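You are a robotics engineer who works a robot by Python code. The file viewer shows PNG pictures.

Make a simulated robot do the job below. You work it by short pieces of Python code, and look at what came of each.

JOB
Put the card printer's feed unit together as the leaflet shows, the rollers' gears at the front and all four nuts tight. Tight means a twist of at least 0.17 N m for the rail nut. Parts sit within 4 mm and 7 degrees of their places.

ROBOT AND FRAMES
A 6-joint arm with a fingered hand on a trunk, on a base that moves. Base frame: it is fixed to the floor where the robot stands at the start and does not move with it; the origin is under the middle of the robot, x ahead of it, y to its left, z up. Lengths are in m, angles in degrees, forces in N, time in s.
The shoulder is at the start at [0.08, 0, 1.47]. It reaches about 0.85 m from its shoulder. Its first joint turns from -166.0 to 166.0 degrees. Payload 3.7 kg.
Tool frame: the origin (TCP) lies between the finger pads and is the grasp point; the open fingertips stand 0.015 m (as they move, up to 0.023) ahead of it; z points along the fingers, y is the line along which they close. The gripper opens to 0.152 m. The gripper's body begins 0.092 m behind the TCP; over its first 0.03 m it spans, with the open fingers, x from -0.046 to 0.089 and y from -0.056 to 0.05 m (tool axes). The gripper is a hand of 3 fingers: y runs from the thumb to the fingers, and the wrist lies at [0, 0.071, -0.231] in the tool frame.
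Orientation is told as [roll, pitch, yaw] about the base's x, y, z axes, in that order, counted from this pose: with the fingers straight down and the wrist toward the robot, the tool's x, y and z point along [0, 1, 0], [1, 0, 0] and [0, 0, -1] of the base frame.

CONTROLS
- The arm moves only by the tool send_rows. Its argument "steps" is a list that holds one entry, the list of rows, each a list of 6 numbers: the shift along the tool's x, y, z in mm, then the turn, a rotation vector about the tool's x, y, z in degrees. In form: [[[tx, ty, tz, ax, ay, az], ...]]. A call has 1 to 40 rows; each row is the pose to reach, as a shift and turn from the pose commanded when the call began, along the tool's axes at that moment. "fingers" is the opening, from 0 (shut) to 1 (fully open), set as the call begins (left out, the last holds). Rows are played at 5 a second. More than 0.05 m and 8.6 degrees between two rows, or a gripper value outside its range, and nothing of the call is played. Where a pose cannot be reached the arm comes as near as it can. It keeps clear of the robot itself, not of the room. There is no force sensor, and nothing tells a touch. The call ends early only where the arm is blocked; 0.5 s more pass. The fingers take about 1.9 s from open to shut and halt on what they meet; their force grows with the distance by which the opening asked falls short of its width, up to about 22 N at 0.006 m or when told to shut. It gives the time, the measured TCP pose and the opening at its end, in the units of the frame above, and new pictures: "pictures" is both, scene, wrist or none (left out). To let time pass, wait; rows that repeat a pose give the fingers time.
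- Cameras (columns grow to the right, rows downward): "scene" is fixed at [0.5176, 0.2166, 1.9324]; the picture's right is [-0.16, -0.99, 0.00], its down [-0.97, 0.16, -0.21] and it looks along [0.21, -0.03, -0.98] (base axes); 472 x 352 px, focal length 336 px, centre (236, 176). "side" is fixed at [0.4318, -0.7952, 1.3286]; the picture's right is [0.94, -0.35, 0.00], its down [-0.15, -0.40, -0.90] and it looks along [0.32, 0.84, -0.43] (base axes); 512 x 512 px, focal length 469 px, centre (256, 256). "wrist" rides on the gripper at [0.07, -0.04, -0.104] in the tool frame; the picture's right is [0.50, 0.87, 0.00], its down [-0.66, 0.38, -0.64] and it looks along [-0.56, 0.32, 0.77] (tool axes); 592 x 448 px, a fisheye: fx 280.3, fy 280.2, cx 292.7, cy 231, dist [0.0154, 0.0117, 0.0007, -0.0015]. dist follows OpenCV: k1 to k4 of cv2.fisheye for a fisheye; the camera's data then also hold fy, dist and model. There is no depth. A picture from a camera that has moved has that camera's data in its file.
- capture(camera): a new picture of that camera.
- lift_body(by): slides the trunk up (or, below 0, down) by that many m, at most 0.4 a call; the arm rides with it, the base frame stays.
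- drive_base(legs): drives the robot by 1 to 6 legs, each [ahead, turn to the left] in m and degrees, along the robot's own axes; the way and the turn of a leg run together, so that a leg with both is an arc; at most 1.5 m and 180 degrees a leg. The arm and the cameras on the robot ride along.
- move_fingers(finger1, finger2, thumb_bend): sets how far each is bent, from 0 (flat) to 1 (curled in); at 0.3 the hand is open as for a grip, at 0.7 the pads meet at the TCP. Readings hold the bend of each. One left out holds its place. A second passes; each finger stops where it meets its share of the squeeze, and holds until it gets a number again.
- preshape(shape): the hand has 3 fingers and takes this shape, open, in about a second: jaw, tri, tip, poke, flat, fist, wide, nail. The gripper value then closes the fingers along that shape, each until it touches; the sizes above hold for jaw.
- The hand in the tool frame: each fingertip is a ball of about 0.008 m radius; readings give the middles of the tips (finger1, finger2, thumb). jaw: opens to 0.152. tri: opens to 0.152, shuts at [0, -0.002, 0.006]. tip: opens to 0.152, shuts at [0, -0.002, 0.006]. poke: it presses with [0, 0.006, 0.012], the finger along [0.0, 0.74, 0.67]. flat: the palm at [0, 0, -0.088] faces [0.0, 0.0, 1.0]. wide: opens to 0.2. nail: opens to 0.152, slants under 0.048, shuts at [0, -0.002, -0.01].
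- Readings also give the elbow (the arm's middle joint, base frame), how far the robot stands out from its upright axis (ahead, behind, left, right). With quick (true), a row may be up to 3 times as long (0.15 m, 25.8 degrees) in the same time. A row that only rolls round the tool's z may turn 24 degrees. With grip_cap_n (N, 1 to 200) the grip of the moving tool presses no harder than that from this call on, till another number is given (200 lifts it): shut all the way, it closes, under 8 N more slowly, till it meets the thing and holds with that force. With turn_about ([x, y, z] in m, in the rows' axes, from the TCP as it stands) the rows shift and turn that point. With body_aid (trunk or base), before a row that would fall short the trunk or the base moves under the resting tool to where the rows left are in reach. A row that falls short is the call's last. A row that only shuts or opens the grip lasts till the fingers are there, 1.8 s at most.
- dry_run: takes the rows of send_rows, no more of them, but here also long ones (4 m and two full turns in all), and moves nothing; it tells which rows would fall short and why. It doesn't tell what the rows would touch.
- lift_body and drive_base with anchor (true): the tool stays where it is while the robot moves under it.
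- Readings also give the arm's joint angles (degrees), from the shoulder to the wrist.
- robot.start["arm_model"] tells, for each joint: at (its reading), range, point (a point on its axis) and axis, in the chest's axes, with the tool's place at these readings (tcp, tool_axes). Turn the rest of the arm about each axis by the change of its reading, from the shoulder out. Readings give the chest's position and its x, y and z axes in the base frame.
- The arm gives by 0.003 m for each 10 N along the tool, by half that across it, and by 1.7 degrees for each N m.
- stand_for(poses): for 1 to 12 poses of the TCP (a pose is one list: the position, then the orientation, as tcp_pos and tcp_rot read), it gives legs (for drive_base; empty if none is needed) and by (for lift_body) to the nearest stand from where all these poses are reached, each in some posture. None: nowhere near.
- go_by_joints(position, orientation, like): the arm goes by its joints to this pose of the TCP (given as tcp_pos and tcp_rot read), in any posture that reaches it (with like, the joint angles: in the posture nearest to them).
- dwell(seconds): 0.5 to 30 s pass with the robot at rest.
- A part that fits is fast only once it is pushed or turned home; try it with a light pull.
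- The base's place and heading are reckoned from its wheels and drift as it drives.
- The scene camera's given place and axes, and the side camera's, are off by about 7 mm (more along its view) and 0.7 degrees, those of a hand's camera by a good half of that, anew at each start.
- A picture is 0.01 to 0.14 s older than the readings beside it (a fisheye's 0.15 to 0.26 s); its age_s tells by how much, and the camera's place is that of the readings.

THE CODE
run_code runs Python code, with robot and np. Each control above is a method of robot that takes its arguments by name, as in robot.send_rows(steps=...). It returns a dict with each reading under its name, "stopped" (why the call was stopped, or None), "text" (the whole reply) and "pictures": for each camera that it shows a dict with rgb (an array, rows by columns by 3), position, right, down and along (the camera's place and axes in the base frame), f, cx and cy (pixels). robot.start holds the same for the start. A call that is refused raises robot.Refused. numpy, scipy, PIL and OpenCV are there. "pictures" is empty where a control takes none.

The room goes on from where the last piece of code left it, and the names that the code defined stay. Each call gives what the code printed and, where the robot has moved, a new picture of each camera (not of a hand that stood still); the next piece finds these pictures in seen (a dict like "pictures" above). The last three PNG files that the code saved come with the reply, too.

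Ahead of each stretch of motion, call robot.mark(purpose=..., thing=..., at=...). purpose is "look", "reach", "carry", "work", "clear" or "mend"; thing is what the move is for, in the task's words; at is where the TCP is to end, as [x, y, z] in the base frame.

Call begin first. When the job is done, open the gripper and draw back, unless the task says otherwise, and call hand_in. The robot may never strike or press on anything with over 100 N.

Request:
begin()

```text
The code runs in /workdir/runs/start0.
time_s: 0.0
tcp_pos: [0.3296, -0.0004, 0.7994]
tcp_rot: [-0.1, 0.0, 0.0]
opening: 0.1521
shape: jaw
bend: [0.3, 0.3, 0.3]
fingertips: [[0.0726, 0.0425, 0.0054], [-0.073, 0.0422, 0.0062], [-0.0006, -0.0841, 0.0058]]
joint angles: [0.0, 7.5, 0.0, 66.2, 0.0, -113.7, 0.0]
elbow: [0.1596, -0.0044, 1.1374]
trunk travel left (down, up): [-0.83, 0.01]
robot x, y, heading: [0.0003, -0.002, -0.1]
stands out: [0.451, 0.268, 0.304, 0.304]
chest position: [0.0, 0.0007, 1.469]
chest axes: [[1.0, 0.0, 0.0], [0.0, 1.0, 0.0], [0.0, 0.0, 1.0]]
at 0 s; pictures: scene, wrist, side
```

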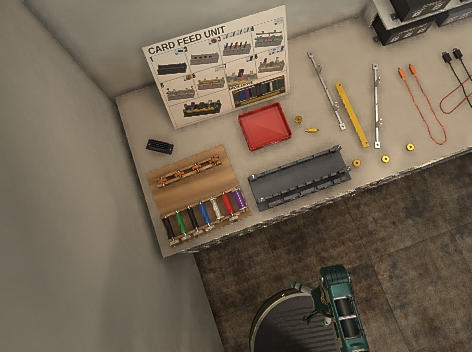

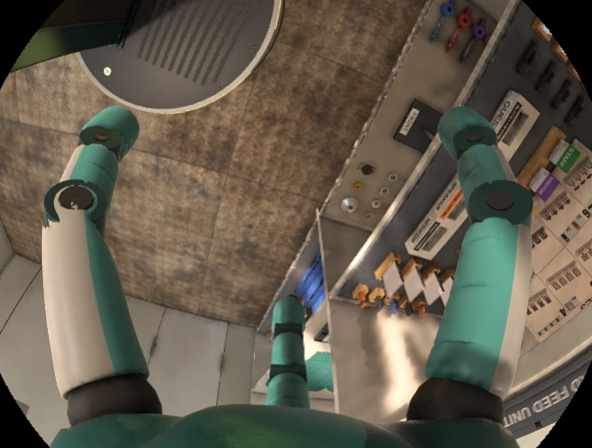

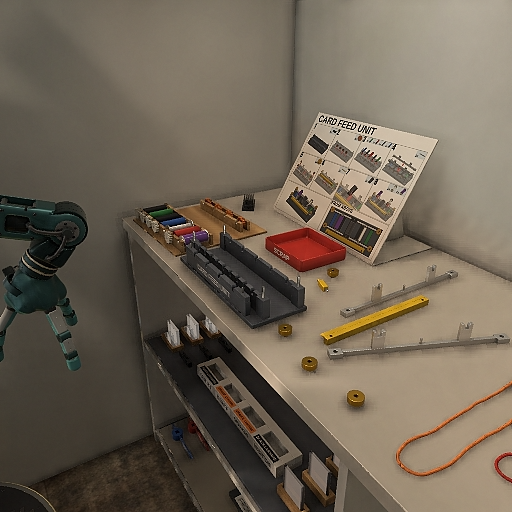

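```python
import numpy as np, cv2, json
from PIL import Image
print(robot.start.keys())
print(robot.start['text'])
print(robot.start['arm_model'])
P=robot.start['pictures']
for k,v in P.items():
    print(k,{a:b for a,b in v.items() if a!='rgb'})
def crop(img,x0,y0,x1,y1,s,name):
    im=Image.fromarray(np.asarray(img).astype(np.uint8)).crop((x0,y0,x1,y1))
    im=im.resize((int((x1-x0)*s),int((y1-y0)*s)),Image.LANCZOS); im.save(name)
crop(P['scene']['rgb'],130,0,300,130,7,'a.png')
crop(P['side']['rgb'],265,105,445,275,6,'b.png')
crop(P['scene']['rgb'],130,40,430,260,4,'c.png')
```

```text
dict_keys(['stopped', 'text', 'time_s', 'tcp_pos', 'tcp_rot', 'opening', 'shape', 'bend', 'fingertips', 'joint angles', 'elbow', 'trunk travel left (down, up)', 'robot x, y, heading', 'stands out', 'chest position', 'chest axes', 'pictures', 'arm_model'])
time_s: 0.0
tcp_pos: [0.3296, -0.0004, 0.7994]
tcp_rot: [-0.1, 0.0, 0.0]
opening: 0.1521
shape: jaw
bend: [0.3, 0.3, 0.3]
fingertips: [[0.0726, 0.0425, 0.0054], [-0.073, 0.0422, 0.0062], [-0.0006, -0.0841, 0.0058]]
joint angles: [0.0, 7.5, 0.0, 66.2, 0.0, -113.7, 0.0]
elbow: [0.1596, -0.0044, 1.1374]
trunk travel left (down, up): [-0.83, 0.01]
robot x, y, heading: [0.0003, -0.002, -0.1]
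stands out: [0.451, 0.268, 0.304, 0.304]
chest position: [0.0, 0.0007, 1.469]
chest axes: [[1.0, 0.0, 0.0], [0.0, 1.0, 0.0], [0.0, 0.0, 1.0]]
{'at': [0.0, 7.49, 0.0, 66.17, -0.02, -113.66, -0.05], 'range': [[-164.0, 164.0], [-66.0, 124.0], [0.0, 0.0], [2.0, 147.0], [-164.0, 164.0], [-115.0, 55.0], [-172.0, 172.0]], 'point': [[0.08, 0.0, 0.0983], [0.08, 0.0, 0.0001], [0.0933, 0.0, -0.1015], [0.1592, 0.0, -0.3338], [0.2297, 0.0, -0.391], [0.4005, 0.0, -0.441], [0.3555, 0.0, -0.4947]], 'axis': [[0.0, 0.0, -1.0], [0.0, -1.0, 0.0], [0.0, 0.0, 0.0], [0.0, -1.0, 0.0], [0.9596, 0.0, -0.2813], [0.0001, -1.0, 0.0004], [-0.6428, -0.0004, -0.7661]], 'slides': [False, False, False, False, False, False, False], 'tcp': [0.3298, 0.0, -0.6716], 'tool_axes': [[-0.0008, 1.0, 0.0001], [1.0, 0.0008, 0.0], [0.0, 0.0001, -1.0]]}
scene {'position': array([0.5176, 0.2166, 1.9324]), 'right': array([-0.1591, -0.9873,  0.    ]), 'down': array([-0.9653,  0.1555, -0.2099]), 'along': array([ 0.2073, -0.0334, -0.9777]), 'f': 336.1, 'cx': 236.0, 'cy': 176.0, 'age_s': 0.029}
wrist {'position': array([0.2897, 0.0703, 0.9014]), 'right': array([8.659e-01, 5.001e-01, 3.000e-04]), 'down': array([ 0.3822, -0.6622,  0.6446]), 'along': array([ 0.3226, -0.5581, -0.7645]), 'f': 280.3, 'cx': 292.7, 'cy': 231.0, 'fy': 280.2, 'dist': array([ 0.0154,  0.0117,  0.0007, -0.0015]), 'model': 'fisheye', 'age_s': 0.178}
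side {'position': array([ 0.4318, -0.7952,  1.3286]), 'right': array([ 0.9353, -0.3537,  0.    ]), 'down': array([-0.1525, -0.4034, -0.9022]), 'along': array([ 0.3192,  0.8439, -0.4312]), 'f': 469.2, 'cx': 256.0, 'cy': 256.0, 'age_s': 0.021}
at 0 s; pictures: a.png, b.png, c.png
```

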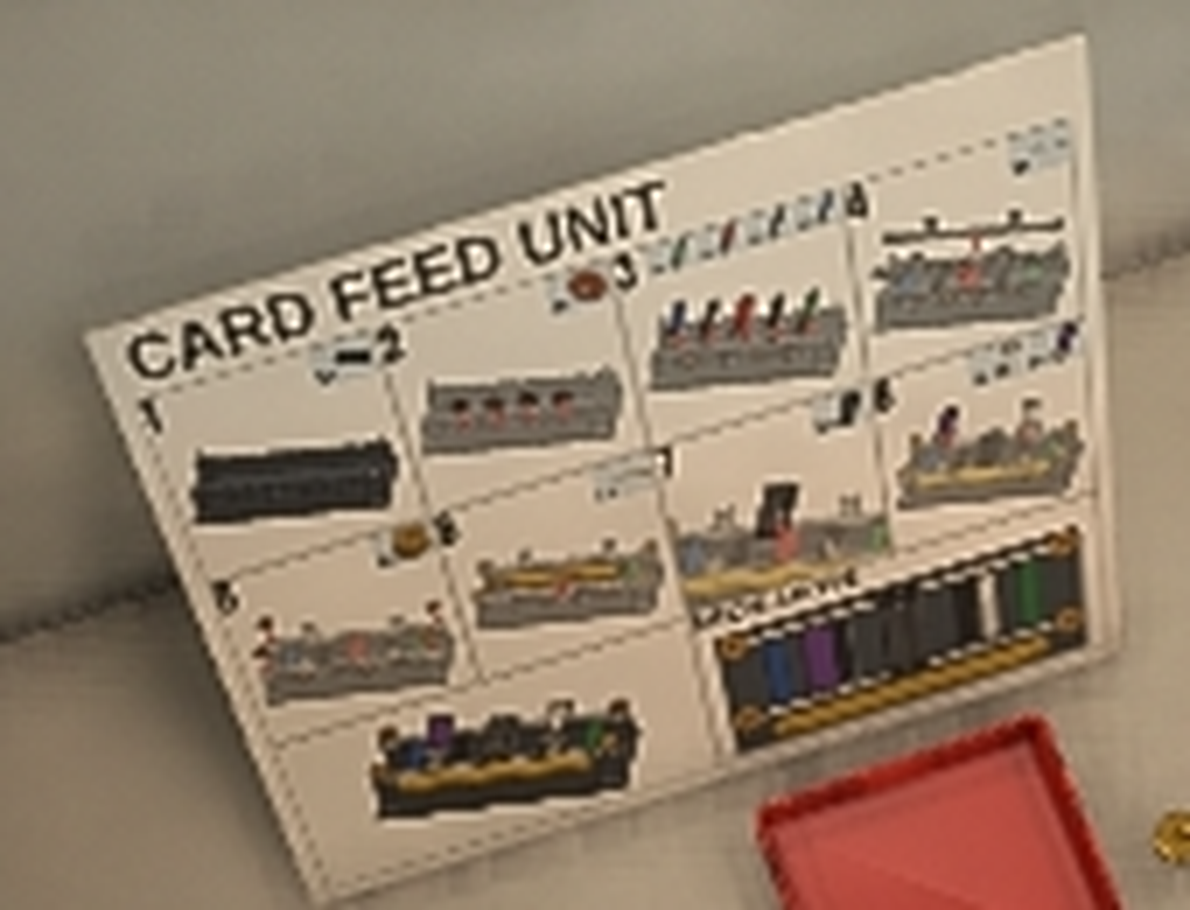

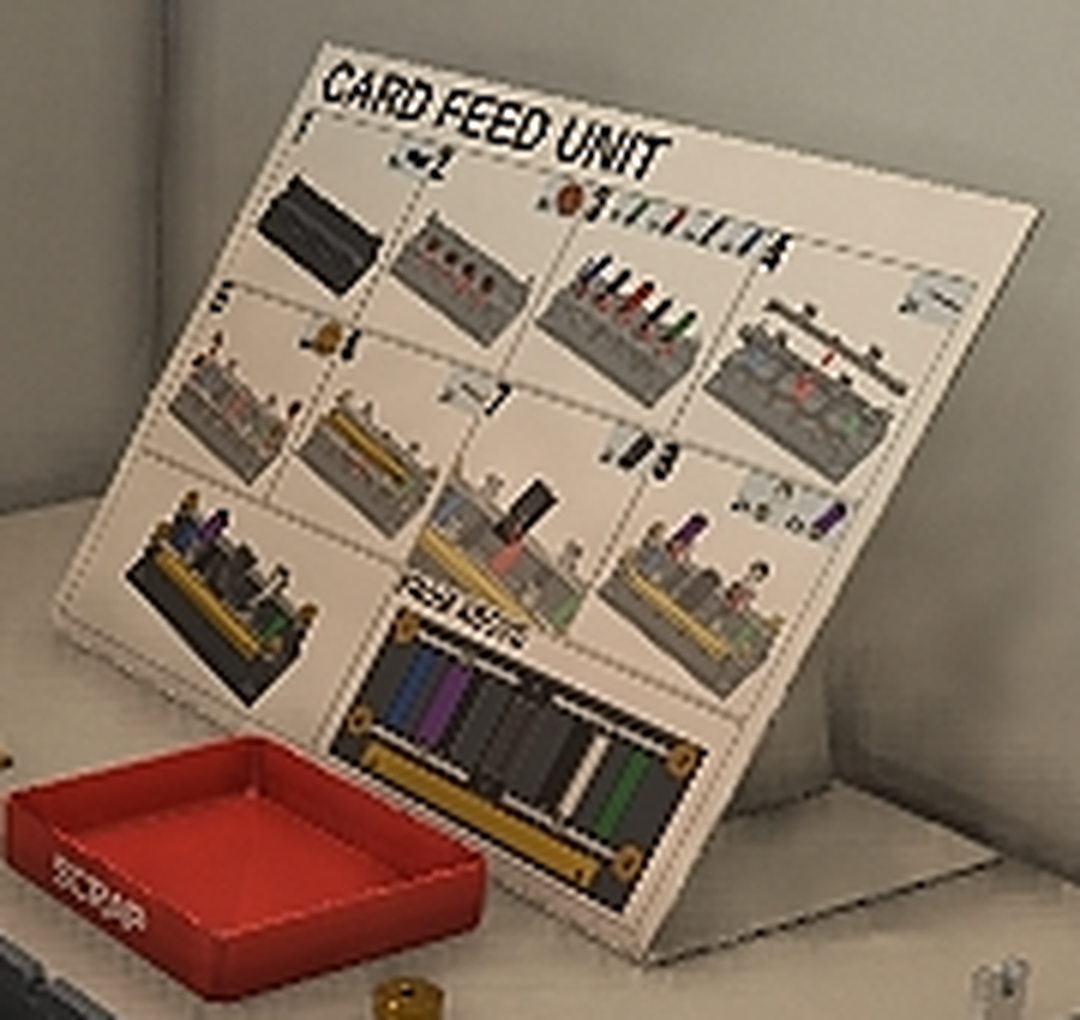

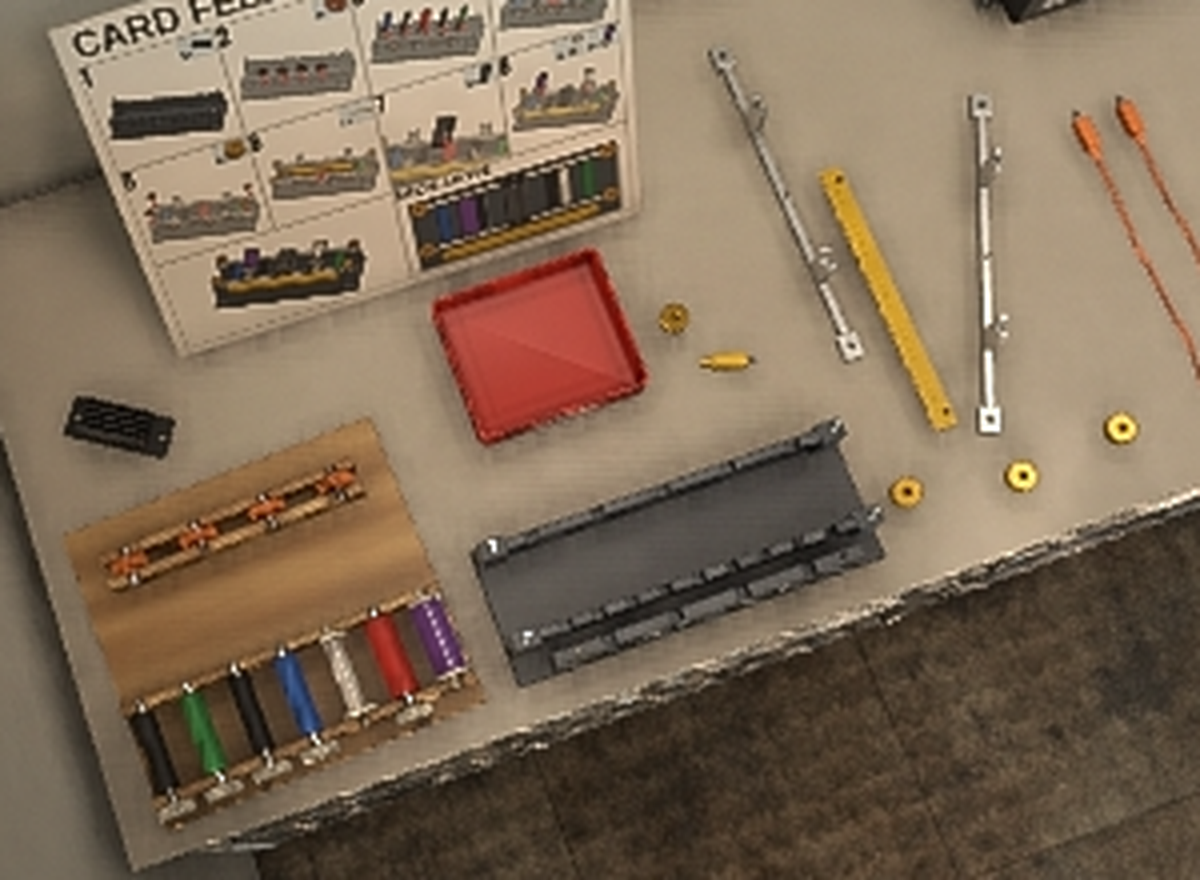

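```python
crop(P['side']['rgb'],120,185,320,340,6,'a.png')
crop(P['side']['rgb'],270,250,512,420,5,'b.png')
crop(P['scene']['rgb'],140,130,370,255,6,'c.png')
```

```text
at 0 s; pictures: a.png, b.png, c.png
```

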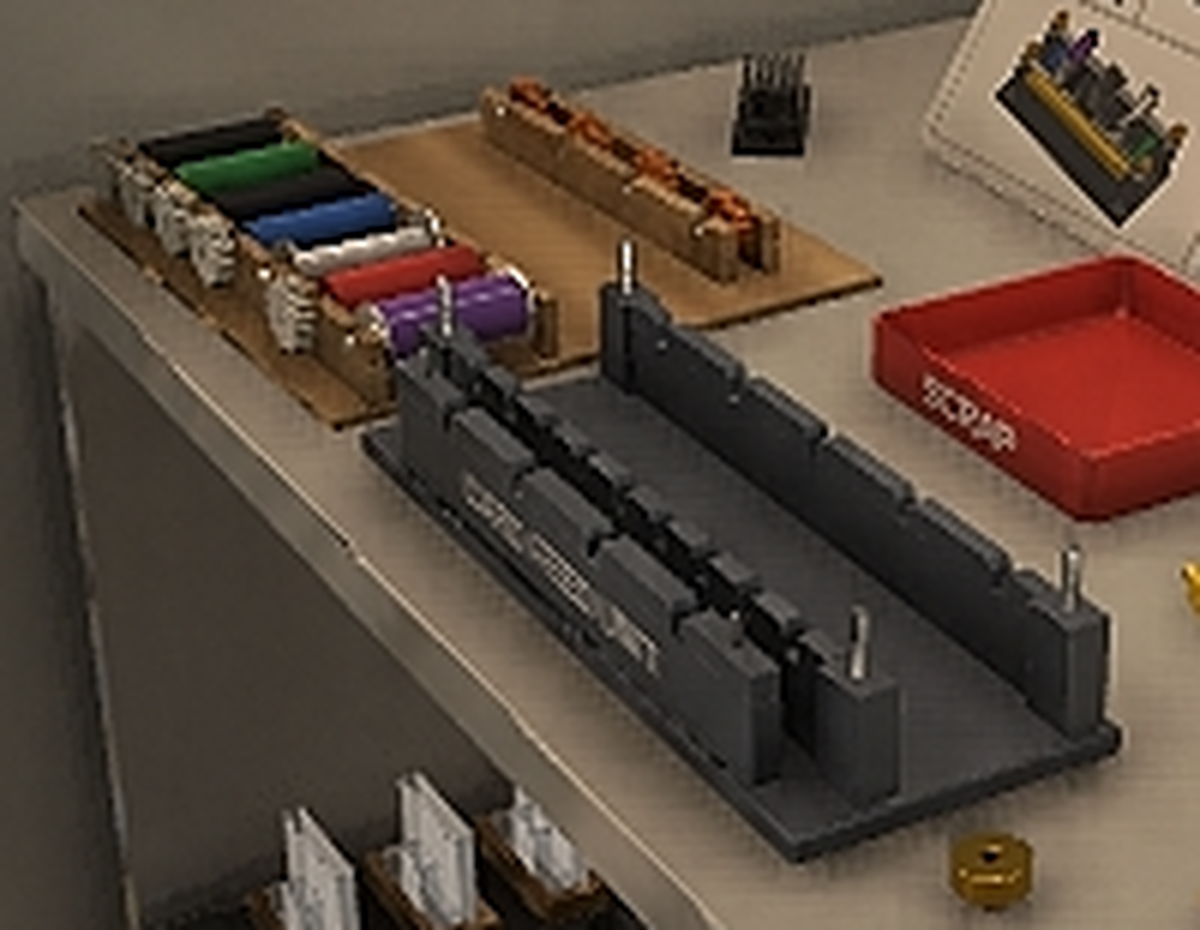

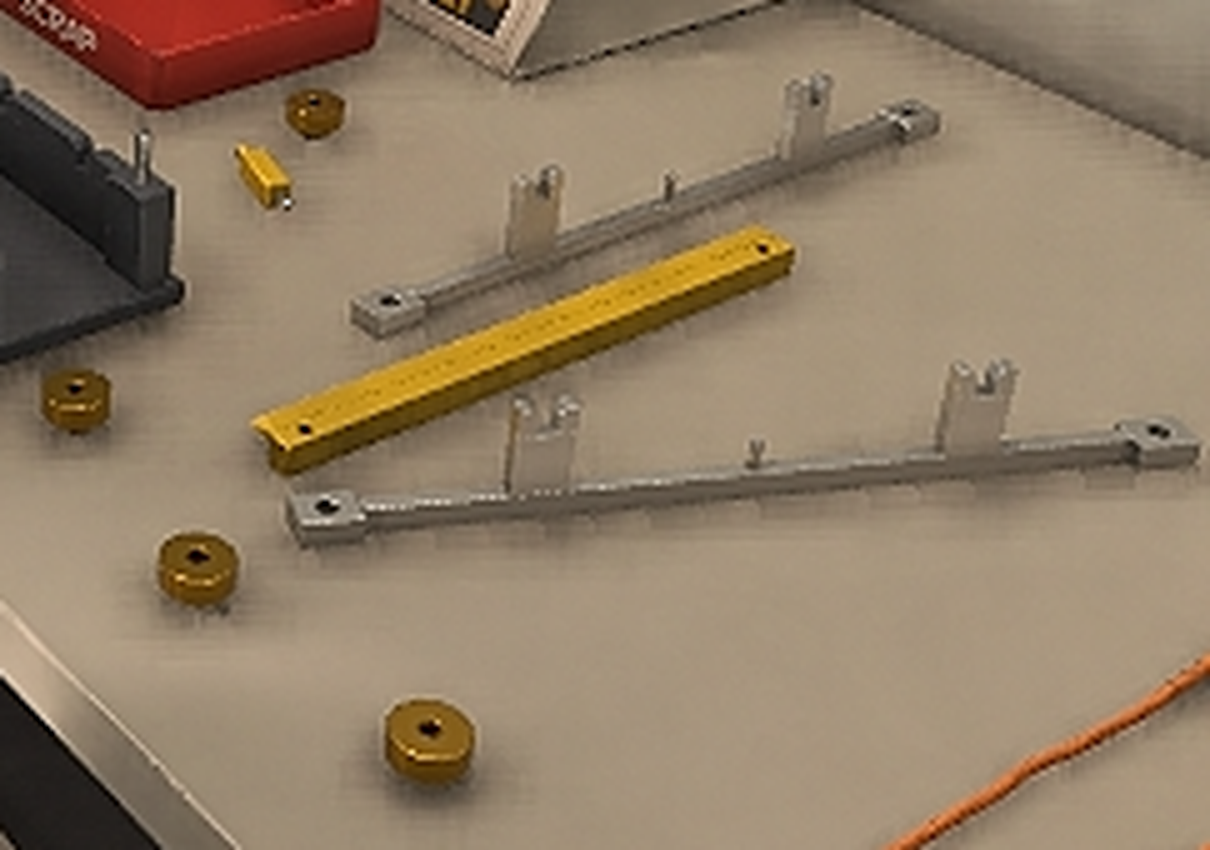

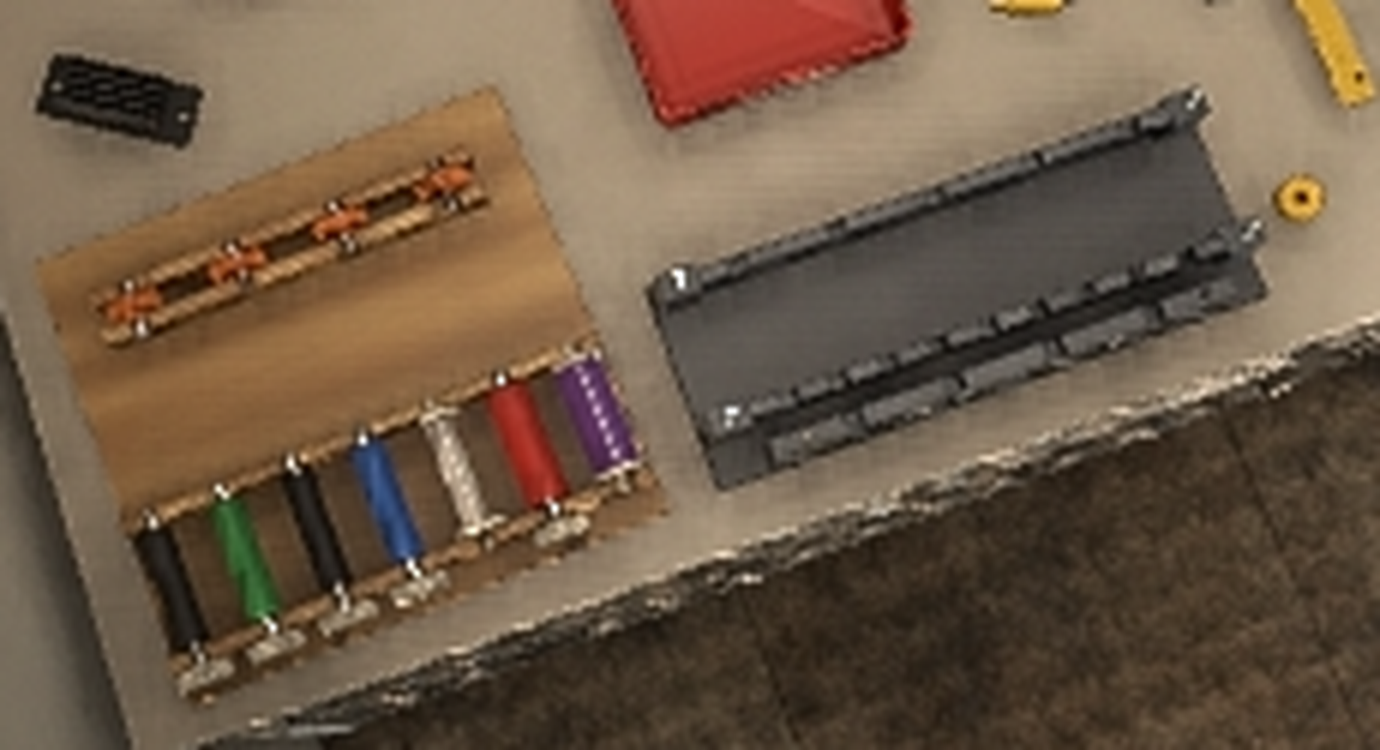

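```python
np.set_printoptions(precision=4,suppress=True,linewidth=160)
def ray(c,u,v):
    x=(u-c['cx'])/c['f']; y=(v-c['cy'])/c.get('fy',c['f'])
    if c.get('model')=='fisheye':
        td=np.hypot(x,y); k=c['dist']; t=td
        for i in range(20):
            t=td/(1+k[0]*t**2+k[1]*t**4+k[2]*t**6+k[3]*t**8)
        d=np.array([np.sin(t)*x/max(td,1e-12),np.sin(t)*y/max(td,1e-12),np.cos(t)])
    else: d=np.array([x,y,1.])
    d=d[0]*np.array(c['right'])+d[1]*np.array(c['down'])+d[2]*np.array(c['along'])
    return np.array(c['position']),d/np.linalg.norm(d)
def proj(c,p):
    p=np.atleast_2d(p)-np.array(c['position'])
    X=p@np.array(c['right']);Y=p@np.array(c['down']);Z=p@np.array(c['along'])
    if c.get('model')=='fisheye':
        r=np.hypot(X,Y);t=np.arctan2(r,Z);k=c['dist']
        td=t*(1+k[0]*t**2+k[1]*t**4+k[2]*t**6+k[3]*t**8)
        return np.stack([c['cx']+c['f']*td*X/np.maximum(r,1e-12),c['cy']+c['fy']*td*Y/np.maximum(r,1e-12)],-1)
    return np.stack([c['cx']+c['f']*X/Z,c['cy']+c['f']*Y/Z],-1)
def tri(rays):
    A=np.zeros((3,3));b=np.zeros(3)
    for o,d in rays:
        M=np.eye(3)-np.outer(d,d);A+=M;b+=M@o
    p=np.linalg.solve(A,b)
    return p,[np.linalg.norm((np.eye(3)-np.outer(d,d))@(p-o)) for o,d in rays]
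def onz(c,u,v,z):
    o,d=ray(c,u,v);return o+d*(z-o[2])/d[2]
def cc(x0,y0,s): return lambda u,v:(x0+u/s,y0+v/s)
S1=cc(140,130,6);S2=cc(130,40,4);D1=cc(120,185,6);D2=cc(270,250,5);S3=cc(130,0,7);D3=cc(265,105,6)
pts={'studBL':(S1(680,272),D1(627,243)),'studFL':(S1(733,410),D1(444,279)),'studBR':(S1(1197,97),D1(1073,549)),'studFR':(S1(1253,228),D1(862,609)),
'nutA':(S2(906,491),D2(75,388)),'nutB':(S2(1022,476),D2(198,556)),'nutC':(S2(1122,428),D2(430,729)),'nutD':(S2(674,317),D2(315,103)),
'r1n':(S2(850,346),D2(390,300)),'r1f':(S2(721,59),D2(912,113)),'r2n':(S2(989,419),D2(326,506)),'r2f':(S2(980,104),D2(1158,430)),
'cvn':(S2(945,412),D2(305,429)),'cvf':(S2(838,180),D2(763,248)),
'chFR':(S1(1268,294),D1(795,845)),'chFL':(S1(720,490),D1(362,438)),
'boardBR':(S1(492,85),D1(882,281)),'boardFR':(S1(668,512),D1(338,425)),
'leafTL':(S3(82,332),D3(325,42)),'leafTR':(S3(1085,35),D3(1045,208)),'leafBL':(S3(320,905),D3(52,615)),'leafBR':(S3(1125,660),D3(645,965)),
}
T0={}
for k,(a,b) in pts.items():
    p,e=tri([ray(P['scene'],*a),ray(P['side'],*b)]);T0[k]=p;print(k,p,np.round(e,4))
for a,b in [('studBL','studBR'),('studFL','studFR'),('studFL','studBL'),('studFR','studBR'),('r1n','r1f'),('r2n','r2f'),('cvn','cvf'),('chFL','chFR'),('leafTL','leafTR')]:
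    d=T0[b]-T0[a];print(a,b,np.linalg.norm(d),np.degrees(np.arctan2(d[1],d[0])))
```

```text
studBL [0.7147 0.1323 0.9429] [0.0064 0.0064]
studFL [0.6419 0.1181 0.9443] [0.0061 0.0061]
studBR [ 0.7639 -0.1436  0.9433] [0.0054 0.0054]
studFR [ 0.6924 -0.1564  0.9438] [0.005 0.005]
nutA [ 0.7136 -0.205   0.8878] [0.007 0.007]
nutB [ 0.7112 -0.2994  0.8886] [0.0066 0.0066]
nutC [ 0.7367 -0.388   0.8894] [0.0071 0.0071]
nutD [ 0.889  -0.0506  0.8877] [0.0063 0.0063]
r1n [ 0.8423 -0.1892  0.8844] [0.0064 0.0064]
r1f [ 1.1174 -0.1382  0.8836] [0.005 0.005]
r2n [ 0.7625 -0.2865  0.8845] [0.007 0.007]
r2f [ 1.0372 -0.346   0.8845] [0.0076 0.0076]
cvn [ 0.7737 -0.2516  0.8872] [0.0066 0.0066]
cvf [ 0.9868 -0.2102  0.8876] [0.0068 0.0068]
chFR [ 0.6654 -0.178   0.8853] [0.0063 0.0063]
chFL [0.6097 0.1258 0.8833] [0.006 0.006]
boardBR [0.8477 0.2104 0.878 ] [0.006 0.006]
boardFR [0.6048 0.1538 0.8765] [0.0046 0.0046]
leafTL [1.0656 0.3817 1.1332] [0.0046 0.0046]
leafTR [ 1.1341 -0.0167  1.1305] [0.0046 0.0046]
leafBL [0.9225 0.3522 0.8849] [0.0036 0.0036]
leafBR [ 0.9864 -0.0453  0.8782] [0.0044 0.0044]
studBL studBR 0.2802538083259238 -79.87958112979481
studFL studFR 0.2790523389682961 -79.57015144298848
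studFL studBL 0.07421091630405288 11.055055429790395
studFR studBR 0.0726816208015596 10.123984045447276
r1n r1f 0.27976205297638485 10.50114324495786
r2n r2f 0.281147374402742 -12.212965939628617
cvn cvf 0.21713830453247374 10.985291751027981
chFL chFR 0.3088650210426824 -79.60003698237189
leafTL leafTR 0.40429349904159745 -80.24233331599744
at 0 s; pictures: none, as the robot has not moved
```

```python
from scipy.spatial.transform import Rotation as Rot
from scipy.optimize import least_squares
crop(P['side']['rgb'],0,180,120,390,5,'a.png')
crop(P['wrist']['rgb'],0,0,592,448,2,'b.png')
crop(P['scene']['rgb'],0,0,472,352,2.6,'c.png')
for uv in [(166,257),(250,226),(350,190),(470,149),(115,97),(360,15)]:
    print(uv,onz(P['scene'],*uv,0.876))
print('head',onz(P['scene'],160,146,0.89))
for uv in [(152,224),(180,222),(192,218),(205,213),(216,209),(228,204),(240,199),(162,181),(179,174),(196,167),(214,160)]:
    print(uv,onz(P['scene'],*uv,0.91))
print([m for m in dir(robot) if not m.startswith('_')])
import os; print(os.getcwd(), os.cpu_count())
```

```text
(166, 257) [0.5256 0.432  0.876 ]
(250, 226) [0.5774 0.1628 0.876 ]
(350, 190) [ 0.6387 -0.1709  0.876 ]
(470, 149) [ 0.709  -0.5896  0.876 ]
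(115, 97) [1.0769 0.5415 0.876 ]
(360, 15) [ 1.2535 -0.352   0.876 ]
head [0.8757 0.4079 0.89  ]
(152, 224) [0.6284 0.4556 0.91  ]
(180, 222) [0.6209 0.3714 0.91  ]
(192, 218) [0.6271 0.334  0.91  ]
(205, 213) [0.6358 0.293  0.91  ]
(216, 209) [0.6425 0.2582 0.91  ]
(228, 204) [0.6518 0.2197 0.91  ]
(240, 199) [0.6612 0.181  0.91  ]
(162, 181) [0.7552 0.4108 0.91  ]
(179, 174) [0.7689 0.356  0.91  ]
(196, 167) [0.7827 0.3007 0.91  ]
(214, 160) [0.7962 0.2418 0.91  ]
['Refused', 'start']
/workdir/runs/start0 2
at 0 s; pictures: a.png, b.png, c.png
```

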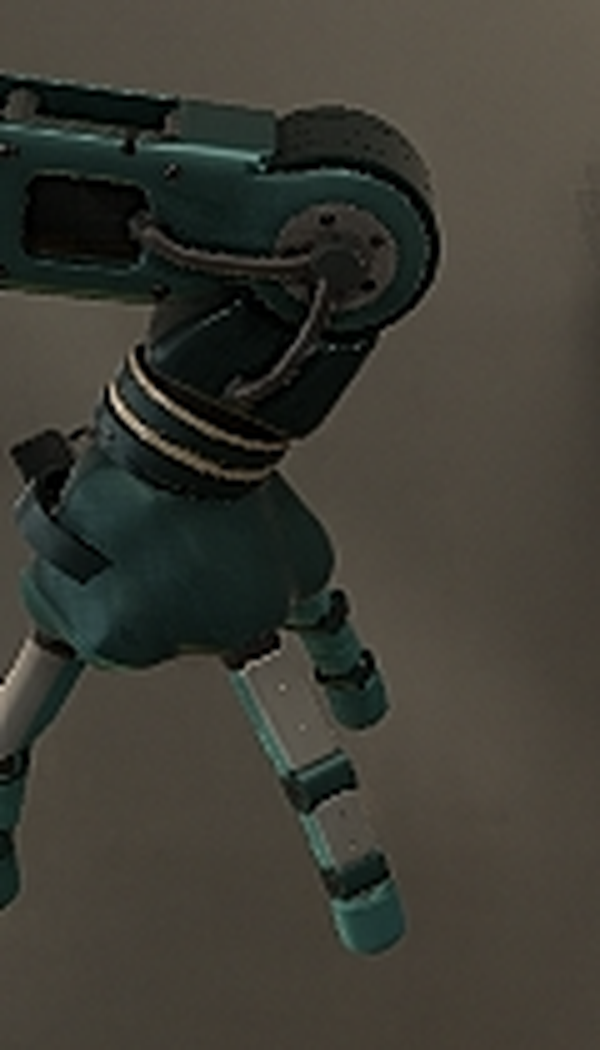

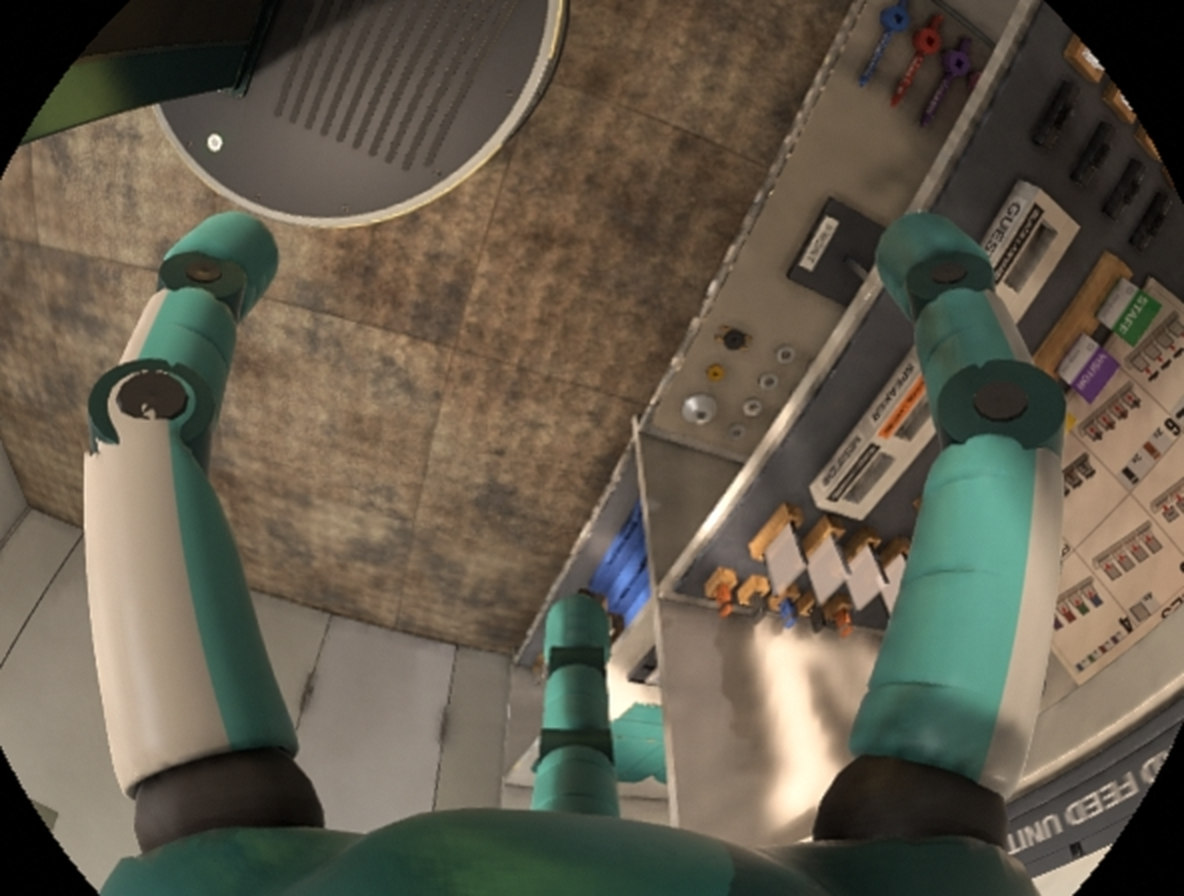

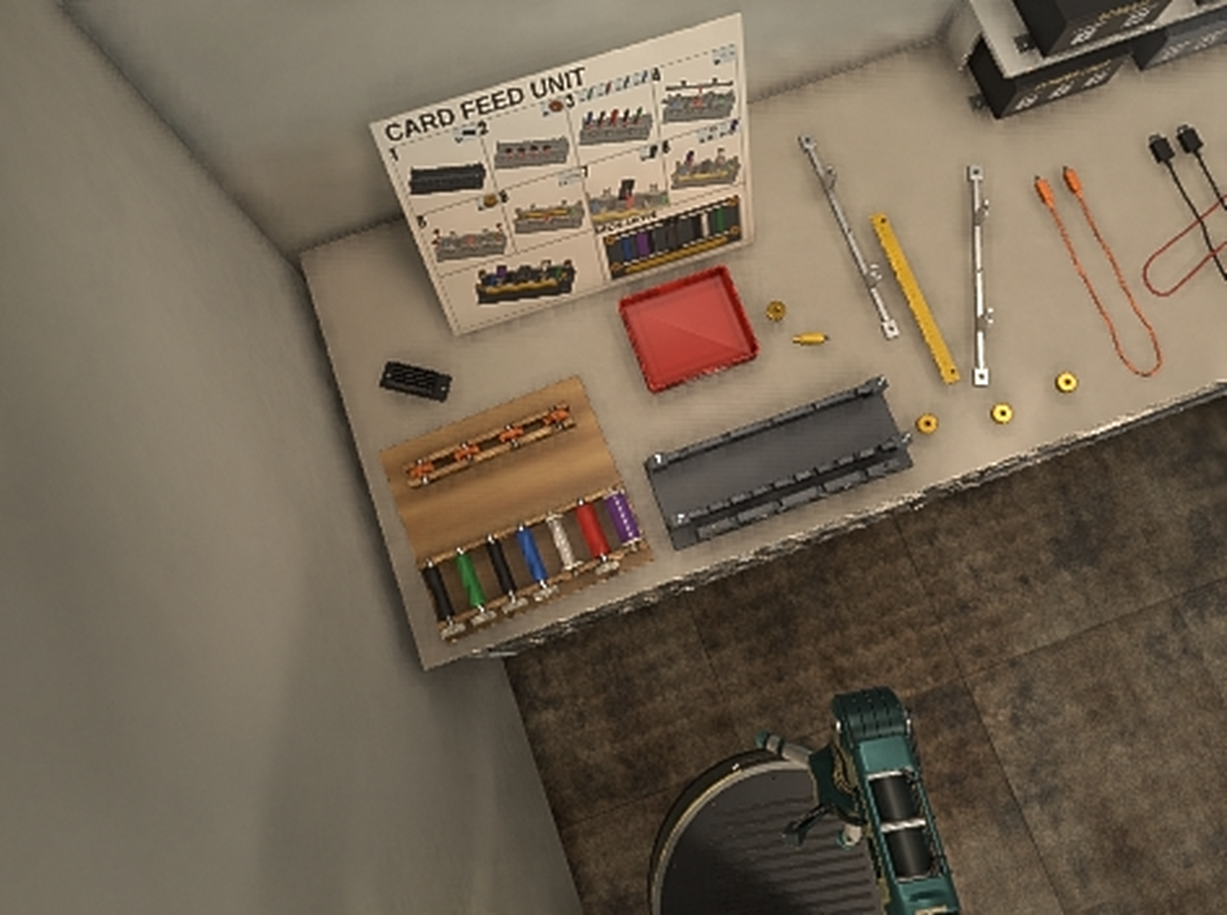

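```python
TH=np.radians(10.35)
eV=np.array([np.cos(TH),np.sin(TH),0]);eU=np.array([np.sin(TH),-np.cos(TH),0]);eZ=np.array([0,0,1.])
O0=(T0['studBL']+T0['studBR']+T0['studFL']+T0['studFR'])/4;O0[2]=0.876
def touv(p):
    d=np.array(p)-O0;return np.array([d@eU,d@eV,d[2]])
print(O0)
for k,p in T0.items(): print(k,touv(p))
for uv in [(194,256),(222,350),(208,304)]: print('floor-wall',touv(onz(P['scene'],*uv,0)))
for uv in [(164,257),(115,97),(250,226),(470,149),(360,15)]: print('bench',touv(onz(P['scene'],*uv,0.876)))
for uv in [(166.5,227),(181,222.5),(192.5,218),(205,213),(216,209),(228,204),(240,199),(162,181),(179,174),(196.5,167),(214,160),(160,146)]:
    print(uv,touv(onz(P['scene'],*uv,0.91)))
print('robot',touv([0,0,0]))
AM=robot.start['arm_model']
at=np.array(AM['at']);rng=np.array(AM['range']);pt=np.array(AM['point']);ax=np.array(AM['axis'])
idx=[0,1,3,4,5,6]
for i in idx: ax[i]/=np.linalg.norm(ax[i])
R0=np.array(AM['tool_axes']).T; tcp0=np.array(AM['tcp'])
def rod(a,t):
    K=np.array([[0,-a[2],a[1]],[a[2],0,-a[0]],[-a[1],a[0],0]]);return np.eye(3)+np.sin(t)*K+(1-np.cos(t))*K@K
def fk(q,full=False):
    R=np.eye(3);t=np.zeros(3);ps=[];As=[]
    for i in idx:
        ps.append(R@pt[i]+t);As.append(R@ax[i])
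        Ri=rod(ax[i],np.radians(q[i]-at[i]));ti=pt[i]-Ri@pt[i]
        t=R@ti+t;R=R@Ri
    if full: return R@tcp0+t,R@R0,np.array(ps),np.array(As)
    return R@tcp0+t,R@R0
RB=np.array([[0,1,0],[1,0,0],[0,0,-1.]]).T
def rpy2R(r): return Rot.from_euler('xyz',r,degrees=True).as_matrix()@RB
def R2rpy(R): return Rot.from_matrix(R@RB.T).as_euler('xyz',degrees=True)
def ik(p,R,q0,it=60):
    q=np.array(q0,float)
    for k in range(it):
        pp,RR,ps,As=fk(q,True)
        e=np.r_[p-pp,0.2*Rot.from_matrix(R@RR.T).as_rotvec()]
        if np.linalg.norm(e)<1e-5: break
        J=np.array([np.r_[np.cross(As[j],pp-ps[j]),0.2*As[j]] for j in range(6)]).T
        dq=np.degrees(J.T@np.linalg.solve(J@J.T+1e-5*np.eye(6),e))
        m=np.abs(dq).max()
        if m>20:dq*=20/m
        q[idx]+=dq
        q=np.clip(q,rng[:,0],rng[:,1])
    return q,np.linalg.norm(e)
print(fk(at,True))
```

```text
[ 0.7032 -0.0124  0.876 ]
studBL [-0.1403  0.0373  0.0669]
studFL [-0.1394 -0.0369  0.0683]
studBR [0.14   0.0362 0.0673]
studFR [ 0.1397 -0.0365  0.0678]
nutA [ 0.1914 -0.0244  0.0118]
nutB [ 0.2837 -0.0437  0.0126]
nutC [ 0.3755 -0.0345  0.0134]
nutD [0.071  0.1759 0.0117]
r1n [0.1989 0.1051 0.0084]
r1f [0.1981 0.3848 0.0076]
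r2n [0.2803 0.009  0.0085]
r2f [0.3881 0.2687 0.0085]
cvn [0.2479 0.0264 0.0112]
cvf [0.2455 0.2435 0.0116]
chFR [ 0.1561 -0.0669  0.0093]
chFL [-0.1527 -0.0672  0.0073]
boardBR [-0.1932  0.1821  0.002 ]
boardFR [-0.1811 -0.067   0.0005]
leafTL [-0.3226  0.4273  0.2572]
leafTR [0.0817 0.4231 0.2545]
leafBL [-0.3193  0.2812  0.0089]
leafBR [0.0832 0.2727 0.0022]
floor-wall [-0.4944 -0.1033 -0.876 ]
floor-wall [-0.5043 -0.6134 -0.876 ]
floor-wall [-0.5011 -0.3703 -0.876 ]
bench [-0.4749 -0.0928 -0.    ]
bench [-0.4777  0.4671 -0.    ]
bench [-0.195  -0.0923 -0.    ]
bench [ 0.5688 -0.098  -0.    ]
bench [ 0.433   0.4803 -0.    ]
(166.5, 227) [-0.4352 -0.0127  0.034 ]
(181, 222.5) [-0.3899 -0.0145  0.034 ]
(192.5, 218) [-0.353  -0.0132  0.034 ]
(205, 213) [-0.3125 -0.0114  0.034 ]
(216, 209) [-0.2771 -0.0111  0.034 ]
(228, 204) [-0.2376 -0.0088  0.034 ]
(240, 199) [-0.1978 -0.0066  0.034 ]
(162, 181) [-0.407   0.1272  0.034 ]
(179, 174) [-0.3506  0.1308  0.034 ]
(196.5, 167) [-0.2922  0.134   0.034 ]
(214, 160) [-0.2333  0.1371  0.034 ]
(160, 146) [-0.3801  0.2378  0.034 ]
robot [-0.1385 -0.6895 -0.876 ]
(array([ 0.3298,  0.    , -0.6716]), array([[-0.0008,  1.    ,  0.    ],
       [ 1.    ,  0.0008,  0.0001],
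       [ 0.0001,  0.    , -1.    ]]), array([[ 0.08  ,  0.    ,  0.0983],
       [ 0.08  ,  0.    ,  0.0001],
       [ 0.1592,  0.    , -0.3338],
       [ 0.2297,  0.    , -0.391 ],
       [ 0.4005,  0.    , -0.441 ],
       [ 0.3555,  0.    , -0.4947]]), array([[ 0.    ,  0.    , -1.    ],
       [ 0.    , -1.    ,  0.    ],
       [ 0.    , -1.    ,  0.    ],
       [ 0.9596,  0.    , -0.2813],
       [ 0.0001, -1.    ,  0.0004],
       [-0.6428, -0.0004, -0.7661]]))
at 0 s; pictures: none, as the robot has not moved
```

```python
def ik_all(p,R):
    # analytic, chest frame. returns list of joint vectors (unclipped)
    W0=pt[5];wt=R0.T@(W0-tcp0)
    W=p+R@wt
    S=np.array([0.08,0,0.0001]);E0=pt[3]
    L1=np.linalg.norm(E0-S);L2=np.linalg.norm(W0-E0)
    d=W-S;q1=-np.degrees(np.arctan2(d[1],d[0]));r=np.hypot(d[0],d[1]);D=np.hypot(r,d[2])
    if D>L1+L2-1e-4 or D<abs(L1-L2)+1e-3: return []
    a=np.arctan2(d[2],r);b=np.arccos((L1**2+D**2-L2**2)/(2*L1*D));c=np.pi-np.arccos((L1**2+L2**2-D**2)/(2*L1*L2))
    a10=np.arctan2((E0-S)[2],(E0-S)[0]);a20=np.arctan2((W0-E0)[2],(W0-E0)[0])
    out=[]
    for sg in (1,):
        a1=a-sg*b;a2=a1+sg*c
        q=at.copy();q[0]=q1;q[1]=at[1]+np.degrees(a1-a10);q[3]=at[3]+np.degrees((a2-a1)-(a20-a10))
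        Ra=rod(ax[0],np.radians(q1))@rod(ax[1],a2-a20)
        # forearm frame
        f=ax[4];y=np.array([0,-1.,0]);n=np.cross(y,f)
        z7=Ra.T@R@R0.T@ax[6]
        ang=np.degrees(np.arccos(np.clip(z7@f,-1,1)));a0=np.degrees(np.arccos(ax[6]@f))
        for s in (-1,1):
            q2=q.copy();q2[5]=at[5]+a0+s*ang
            v=rod(ax[5],np.radians(q2[5]-at[5]))@ax[6]
            vp=v-f*(v@f);zp=z7-f*(z7@f)
            q2[4]=at[4]+np.degrees(np.arctan2(np.cross(vp,zp)@f,vp@zp))
            Rb=Ra@rod(f,np.radians(q2[4]-at[4]))@rod(ax[5],np.radians(q2[5]-at[5]))
            q2[6]=at[6]+np.degrees(Rot.from_matrix(Rb.T@R@R0.T).as_rotvec()@ax[6])
            out.append(q2)
    return out
def marg(q): return min(np.min((q-rng[:,0])[idx]),np.min((rng[:,1]-q)[idx]))
print(ik_all(tcp0,R0))
for dz in (-0.25,-0.3,-0.35,-0.4,-0.45,-0.5,-0.55):
    print('dz',dz)
    for d in (0.25,0.3,0.35,0.4,0.45,0.5,0.55,0.6,0.65):
        s=''
        for yaw in range(-180,181,10):
            sol=ik_all(np.array([0.08+d,0,dz]),rpy2R([0,0,yaw]))
            m=marg(sol[0]) if sol else -99
            s+='#' if m>8 else '+' if m>0 else '.' if m>-99 else ' '
        print('  %.2f'%d,s)
```

```text
[array([  -0.  ,    7.49,    0.  ,   66.17,   -0.02, -113.66,   -0.05]), array([  -0.    ,    7.49  ,    0.    ,   66.17  ,  179.9772,  113.6608, -180.0494])]
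dz -0.25
  0.25 .....................................
  0.30 .....................................
  0.35 .....................................
  0.40 .....................................
  0.45 .....................................
  0.50 ..++++.........................++++..
  0.55 ..+###++.......       .......++###+..
  0.60 .+########                 ########+.
  0.65 .+###                           ###+.
dz -0.3
  0.25 .....................................
  0.30 .....................................
  0.35 .....................................
  0.40 .....................................
  0.45 ..++++.........................++++..
  0.50 ..+##+++.....................+++##+..
  0.55 .+#####+++....         ....+++#####+.
  0.60 .+#######                   #######+.
  0.65 .+###                           ###+.
dz -0.35
  0.25 .....................................
  0.30 ..+...............................+..
  0.35 ..+++...........................+++..
  0.40 ..++++.........................++++..
  0.45 ..+##+++.....................+++##+..
  0.50 .+#####++...................++#####+.
  0.55 .+#######++..           ..++#######+.
  0.60 .+#######                   #######+.
  0.65 .+##                             ##+.
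dz -0.4
  0.25 ..++++.........................++++..
  0.30 .+###+.........................+###+.
  0.35 .+###++.......................++###+.
  0.40 .+####++.....................++####+.
  0.45 .+#####++...................++#####+.
  0.50 .+######++.................++######+.
  0.55 .+##########             ##########+.
  0.60 .+######                     ######+.
  0.65 .+                                 +.
dz -0.45
  0.25 .+####++.....................++####+.
  0.30 .+#####+.....................+#####+.
  0.35 .+#####++...................++#####+.
  0.40 .+######+...................+######+.
  0.45 .+#######+.................+#######+.
  0.50 .+########++....     ....++########+.
  0.55 .+########                 ########+.
  0.60 .+####                         ####+.
  0.65                                      
dz -0.5
  0.25 .+######+...................+######+.
  0.30 .+######+...................+######+.
  0.35 .+######++.................++######+.
  0.40 .+#######++...............++#######+.
  0.45 .+########++.............++########+.
  0.50 .+###########           ###########+.
  0.55 .+#######                   #######+.
  0.60 .###                             ###.
  0.65                                      
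dz -0.55
  0.25 .+#######+.................+#######+.
  0.30 .+#######++...............++#######+.
  0.35 .+########+...............+########+.
  0.40 .+#########+.............+#########+.
  0.45 .+###########+++     +++###########+.
  0.50 .+########                 ########+.
  0.55 .#####                         #####.
  0.60                                      
  0.65
at 0 s; pictures: none, as the robot has not moved
```

```python
def Rpsi(psi,tilt=0,axis=None):
    # tool orientation in bench frame (x=v, y=-u); tilt about a bench axis
    R=rpy2R([0,0,psi])
    if tilt: R=rod(np.array(axis,float),np.radians(tilt))@R
    return R
def m_at(us,vs,hz,u,v,z,R):
    p=np.array([0.08+(v-vs),-(u-us),z-hz])
    s=ik_all(p,R)
    if not s: return -99
    q=s[0]
    return min(marg(q),(q[3]-8))
def search(tasks,psis,US,VS,HZ):
    res=[]
    for psi in psis:
        R=Rpsi(psi)
        for us in US:
            for vs in VS:
                for hz in HZ:
                    m=99
                    for t in tasks:
                        m=min(m,m_at(us,vs,hz,*t,R))
                        if m<-8:break
                    res.append((round(m,1),psi,round(us,3),round(vs,3),hz))
    res.sort(reverse=True);return res
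idl=[(-0.407,0.13,0.915),(-0.233,0.135,0.915),(-0.233,0.135,0.96),(-0.084,-0.05,0.925),(0.084,-0.05,0.925),(-0.084,-0.05,0.97),(0.084,-0.05,0.97)]
rol=[(-0.432,-0.012,0.91),(-0.2,-0.01,0.91),(-0.2,-0.01,0.95),(-0.112,0,0.915),(0.112,0,0.915),(0.112,0,0.95),(-0.112,0,0.95)]
US=np.arange(-0.24,0.11,0.03);VS=np.arange(-0.51,-0.31,0.03);HZ=[1.47,1.43,1.39,1.35]
for ps in ([120],[-120],[60,-60]): print(search(idl,ps,US,VS,HZ)[:8])
for ps in ([-90],[90],[150,-150]): print(search(rol,ps,US,VS,HZ)[:8])
```

```text
[(np.float64(12.9), 120, np.float64(-0.15), np.float64(-0.33), 1.43), (np.float64(10.5), 120, np.float64(-0.21), np.float64(-0.39), 1.39), (np.float64(10.3), 120, np.float64(-0.18), np.float64(-0.36), 1.39), (np.float64(9.8), 120, np.float64(-0.24), np.float64(-0.39), 1.43), (np.float64(9.6), 120, np.float64(-0.15), np.float64(-0.36), 1.39), (np.float64(9.5), 120, np.float64(-0.18), np.float64(-0.33), 1.43), (np.float64(9.5), 120, np.float64(-0.21), np.float64(-0.36), 1.43), (np.float64(9.2), 120, np.float64(-0.24), np.float64(-0.42), 1.35)]
[(np.float64(6.8), -120, np.float64(-0.24), np.float64(-0.39), 1.47), (np.float64(5.7), -120, np.float64(-0.21), np.float64(-0.39), 1.47), (np.float64(4.9), -120, np.float64(-0.18), np.float64(-0.39), 1.47), (np.float64(4.0), -120, np.float64(-0.24), np.float64(-0.42), 1.43), (np.float64(3.7), -120, np.float64(-0.21), np.float64(-0.42), 1.43), (np.float64(3.1), -120, np.float64(-0.24), np.float64(-0.36), 1.47), (np.float64(1.8), -120, np.float64(-0.12), np.float64(-0.36), 1.47), (np.float64(1.7), -120, np.float64(-0.06), np.float64(-0.33), 1.47)]
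[(np.float64(-8.1), -60, np.float64(-0.18), np.float64(-0.33), 1.39), (np.float64(-8.5), 60, np.float64(-0.21), np.float64(-0.33), 1.35), (np.float64(-8.6), -60, np.float64(-0.12), np.float64(-0.33), 1.35), (np.float64(-8.9), -60, np.float64(-0.18), np.float64(-0.36), 1.35), (np.float64(-9.3), -60, np.float64(-0.21), np.float64(-0.33), 1.35), (np.float64(-10.0), -60, np.float64(-0.21), np.float64(-0.33), 1.39), (np.float64(-10.7), -60, np.float64(-0.21), np.float64(-0.36), 1.35), (np.float64(-10.9), 60, np.float64(-0.24), np.float64(-0.33), 1.39)]
[(np.float64(6.3), -90, np.float64(-0.09), np.float64(-0.42), 1.47), (np.float64(5.1), -90, np.float64(-0.06), np.float64(-0.42), 1.47), (np.float64(5.1), -90, np.float64(-0.15), np.float64(-0.39), 1.47), (np.float64(4.7), -90, np.float64(-0.09), np.float64(-0.45), 1.43), (np.float64(4.7), -90, np.float64(-0.09), np.float64(-0.48), 1.39), (np.float64(3.2), -90, np.float64(-0.06), np.float64(-0.45), 1.43), (np.float64(2.3), -90, np.float64(-0.15), np.float64(-0.42), 1.43), (np.float64(2.1), -90, np.float64(-0.12), np.float64(-0.39), 1.47)]
[(np.float64(12.4), 90, np.float64(-0.24), np.float64(-0.42), 1.47), (np.float64(10.7), 90, np.float64(-0.21), np.float64(-0.42), 1.47), (np.float64(9.6), 90, np.float64(-0.24), np.float64(-0.45), 1.43), (np.float64(8.1), 90, np.float64(-0.21), np.float64(-0.39), 1.47), (np.float64(7.5), 90, np.float64(-0.21), np.float64(-0.45), 1.43), (np.float64(6.5), 90, np.float64(-0.24), np.float64(-0.39), 1.47), (np.float64(5.8), 90, np.float64(-0.18), np.float64(-0.39), 1.47), (np.float64(5.1), 90, np.float64(-0.21), np.float64(-0.48), 1.39)]
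[(np.float64(12.1), -150, np.float64(-0.12), np.float64(-0.33), 1.47), (np.float64(10.0), -150, np.float64(-0.12), np.float64(-0.33), 1.43), (np.float64(9.1), -150, np.float64(-0.09), np.float64(-0.39), 1.47), (np.float64(8.9), 150, np.float64(-0.21), np.float64(-0.33), 1.47), (np.float64(8.9), -150, np.float64(-0.12), np.float64(-0.36), 1.47), (np.float64(8.0), -150, np.float64(-0.15), np.float64(-0.33), 1.47), (np.float64(7.9), -150, np.float64(-0.12), np.float64(-0.33), 1.39), (np.float64(7.8), -150, np.float64(-0.09), np.float64(-0.42), 1.47)]
at 0 s; pictures: none, as the robot has not moved
```

```python
print({k:v for k,v in robot.start.items() if k not in('pictures','text','arm_model')})
c=P['wrist']
Rc_base=np.array([c['right'],c['down'],c['along']]).T
RC=R0.T@Rc_base   # camera axes in tool (nominal)
PC=R0.T@(np.array(c['position'])-np.array([0.3298,0,1.469-0.6716]))
print(RC,PC)
def W(u,v,z): return O0+u*eU+v*eV+np.array([0,0,z-O0[2]])
def chest(base):  # base=(x,y,heading deg,hz)
    return np.array([base[0],base[1],base[3]]),rod(eZ,np.radians(base[2]))
def ikb(base,p,R):
    o,Rb=chest(base);s=ik_all(Rb.T@(p-o),Rb.T@R);return s[0] if s else None
def fkb(base,q):
    o,Rb=chest(base);p,R=fk(q);return o+Rb@p,Rb@R
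def campose(pc,target,roll=0):
    al=target-pc;al/=np.linalg.norm(al);ri=np.cross(al,eZ);ri/=np.linalg.norm(ri);dn=np.cross(al,ri)
    Rc=np.array([ri,dn,al]).T@rod(eZ,np.radians(roll));R=Rc@RC.T;return pc-R@PC,R
L=0.224;t=np.radians(20.7)
baseA=(L/t*np.sin(t),L/t*(1-np.cos(t)),20.7,1.469)
print(baseA,touv([baseA[0],baseA[1],0]))
for u in (-0.06,-0.12,-0.18):
  for (v,z,zt) in [(0.13,1.17,0.96),(0.15,1.2,0.96),(0.16,1.22,0.94)]:
    p,R=campose(W(u,v,z),W(u,0.33,zt))
    print(u,v,z,touv(p),R2rpy(R),ikb(baseA,p,R))
for nm,(u,v,z,psi) in dict(idl=(-0.233,0.135,0.97,-120),idl2=(-0.407,0.13,0.915,-120),pl=(0.084,-0.05,0.925,-120),pl2=(-0.084,-0.05,0.925,-120)).items():
    print(nm,ikb(baseA,W(u,v,z),rpy2R([0,0,psi+10.35])))
```

```text
{'stopped': None, 'time_s': 0.0, 'tcp_pos': [0.3296, -0.0004, 0.7994], 'tcp_rot': [-0.1, 0.0, 0.0], 'opening': 0.1521, 'shape': 'jaw', 'bend': [0.3, 0.3, 0.3], 'fingertips': [[0.0726, 0.0425, 0.0054], [-0.073, 0.0422, 0.0062], [-0.0006, -0.0841, 0.0058]], 'joint angles': [0.0, 7.5, 0.0, 66.2, 0.0, -113.7, 0.0], 'elbow': [0.1596, -0.0044, 1.1374], 'trunk travel left (down, up)': [-0.83, 0.01], 'robot x, y, heading': [0.0003, -0.002, -0.1], 'stands out': [0.451, 0.268, 0.304, 0.304], 'chest position': [0.0, 0.0007, 1.469], 'chest axes': [[1.0, 0.0, 0.0], [0.0, 1.0, 0.0], [0.0, 0.0, 1.0]]}
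[[ 0.4994 -0.6624 -0.5584]
 [ 0.8663  0.3817  0.3222]
 [-0.0002 -0.6447  0.7644]] [ 0.0703 -0.04   -0.104 ]
(np.float64(0.21915875089960618), np.float64(0.04002549492680473), 20.7, 1.469) [-0.1385 -0.4668 -0.876 ]
-0.06 0.13 1.17 [-0.0605  0.2245  0.2022] [ 82.7875  29.7673 -83.2302] [ 32.4001  22.9175   0.      52.4179 113.945  -63.1218   3.0909]
-0.06 0.15 1.2 [-0.0605  0.2331  0.2218] [ 75.0898  29.1239 -87.0187] [ 31.9358  21.6615   0.      65.1227 101.8436 -56.8113  22.2547]
-0.06 0.16 1.22 [-0.0605  0.2327  0.2341] [ 68.775   28.257  -90.0528] [ 31.8141  21.2668   0.      73.4128  90.9545 -55.2456  37.9656]
-0.12 0.13 1.17 [-0.1205  0.2245  0.2022] [ 82.7875  29.7673 -83.2302] [ 24.2222  18.6294   0.      59.38   116.4184 -54.7841   1.9598]
-0.12 0.15 1.2 [-0.1205  0.2331  0.2218] [ 75.0898  29.1239 -87.0187] [ 23.9122  17.9922   0.      70.8888 101.8388 -48.5344  22.7623]
-0.12 0.16 1.22 [-0.1205  0.2327  0.2341] [ 68.775   28.257  -90.0528] [ 23.8312  17.8719   0.      78.7028  88.6268 -47.3069  40.4268]
-0.18 0.13 1.17 [-0.1805  0.2245  0.2022] [ 82.7875  29.7673 -83.2302] [ 15.429   16.5101   0.      62.6575 120.7064 -46.6572  -2.0489]
-0.18 0.15 1.2 [-0.1805  0.2331  0.2218] [ 75.0898  29.1239 -87.0187] [ 15.3117  16.1221   0.      73.715  102.8688 -39.9291  21.4629]
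-0.18 0.16 1.22 [-0.1805  0.2327  0.2341] [ 68.775   28.257  -90.0528] [ 15.2811  16.1201   0.      81.3387  86.2274 -38.8687  42.2741]
idl [  8.1332  34.9274   0.      60.8083  34.3282 -74.6681 119.206 ]
idl2 None
pl [  54.9154   22.1279    0.       73.2171   39.7682 -103.4317   82.2036]
pl2 [ 33.6129   5.3101   0.      97.3381  39.8846 -95.4022 103.2642]
at 0 s; pictures: none, as the robot has not moved
```

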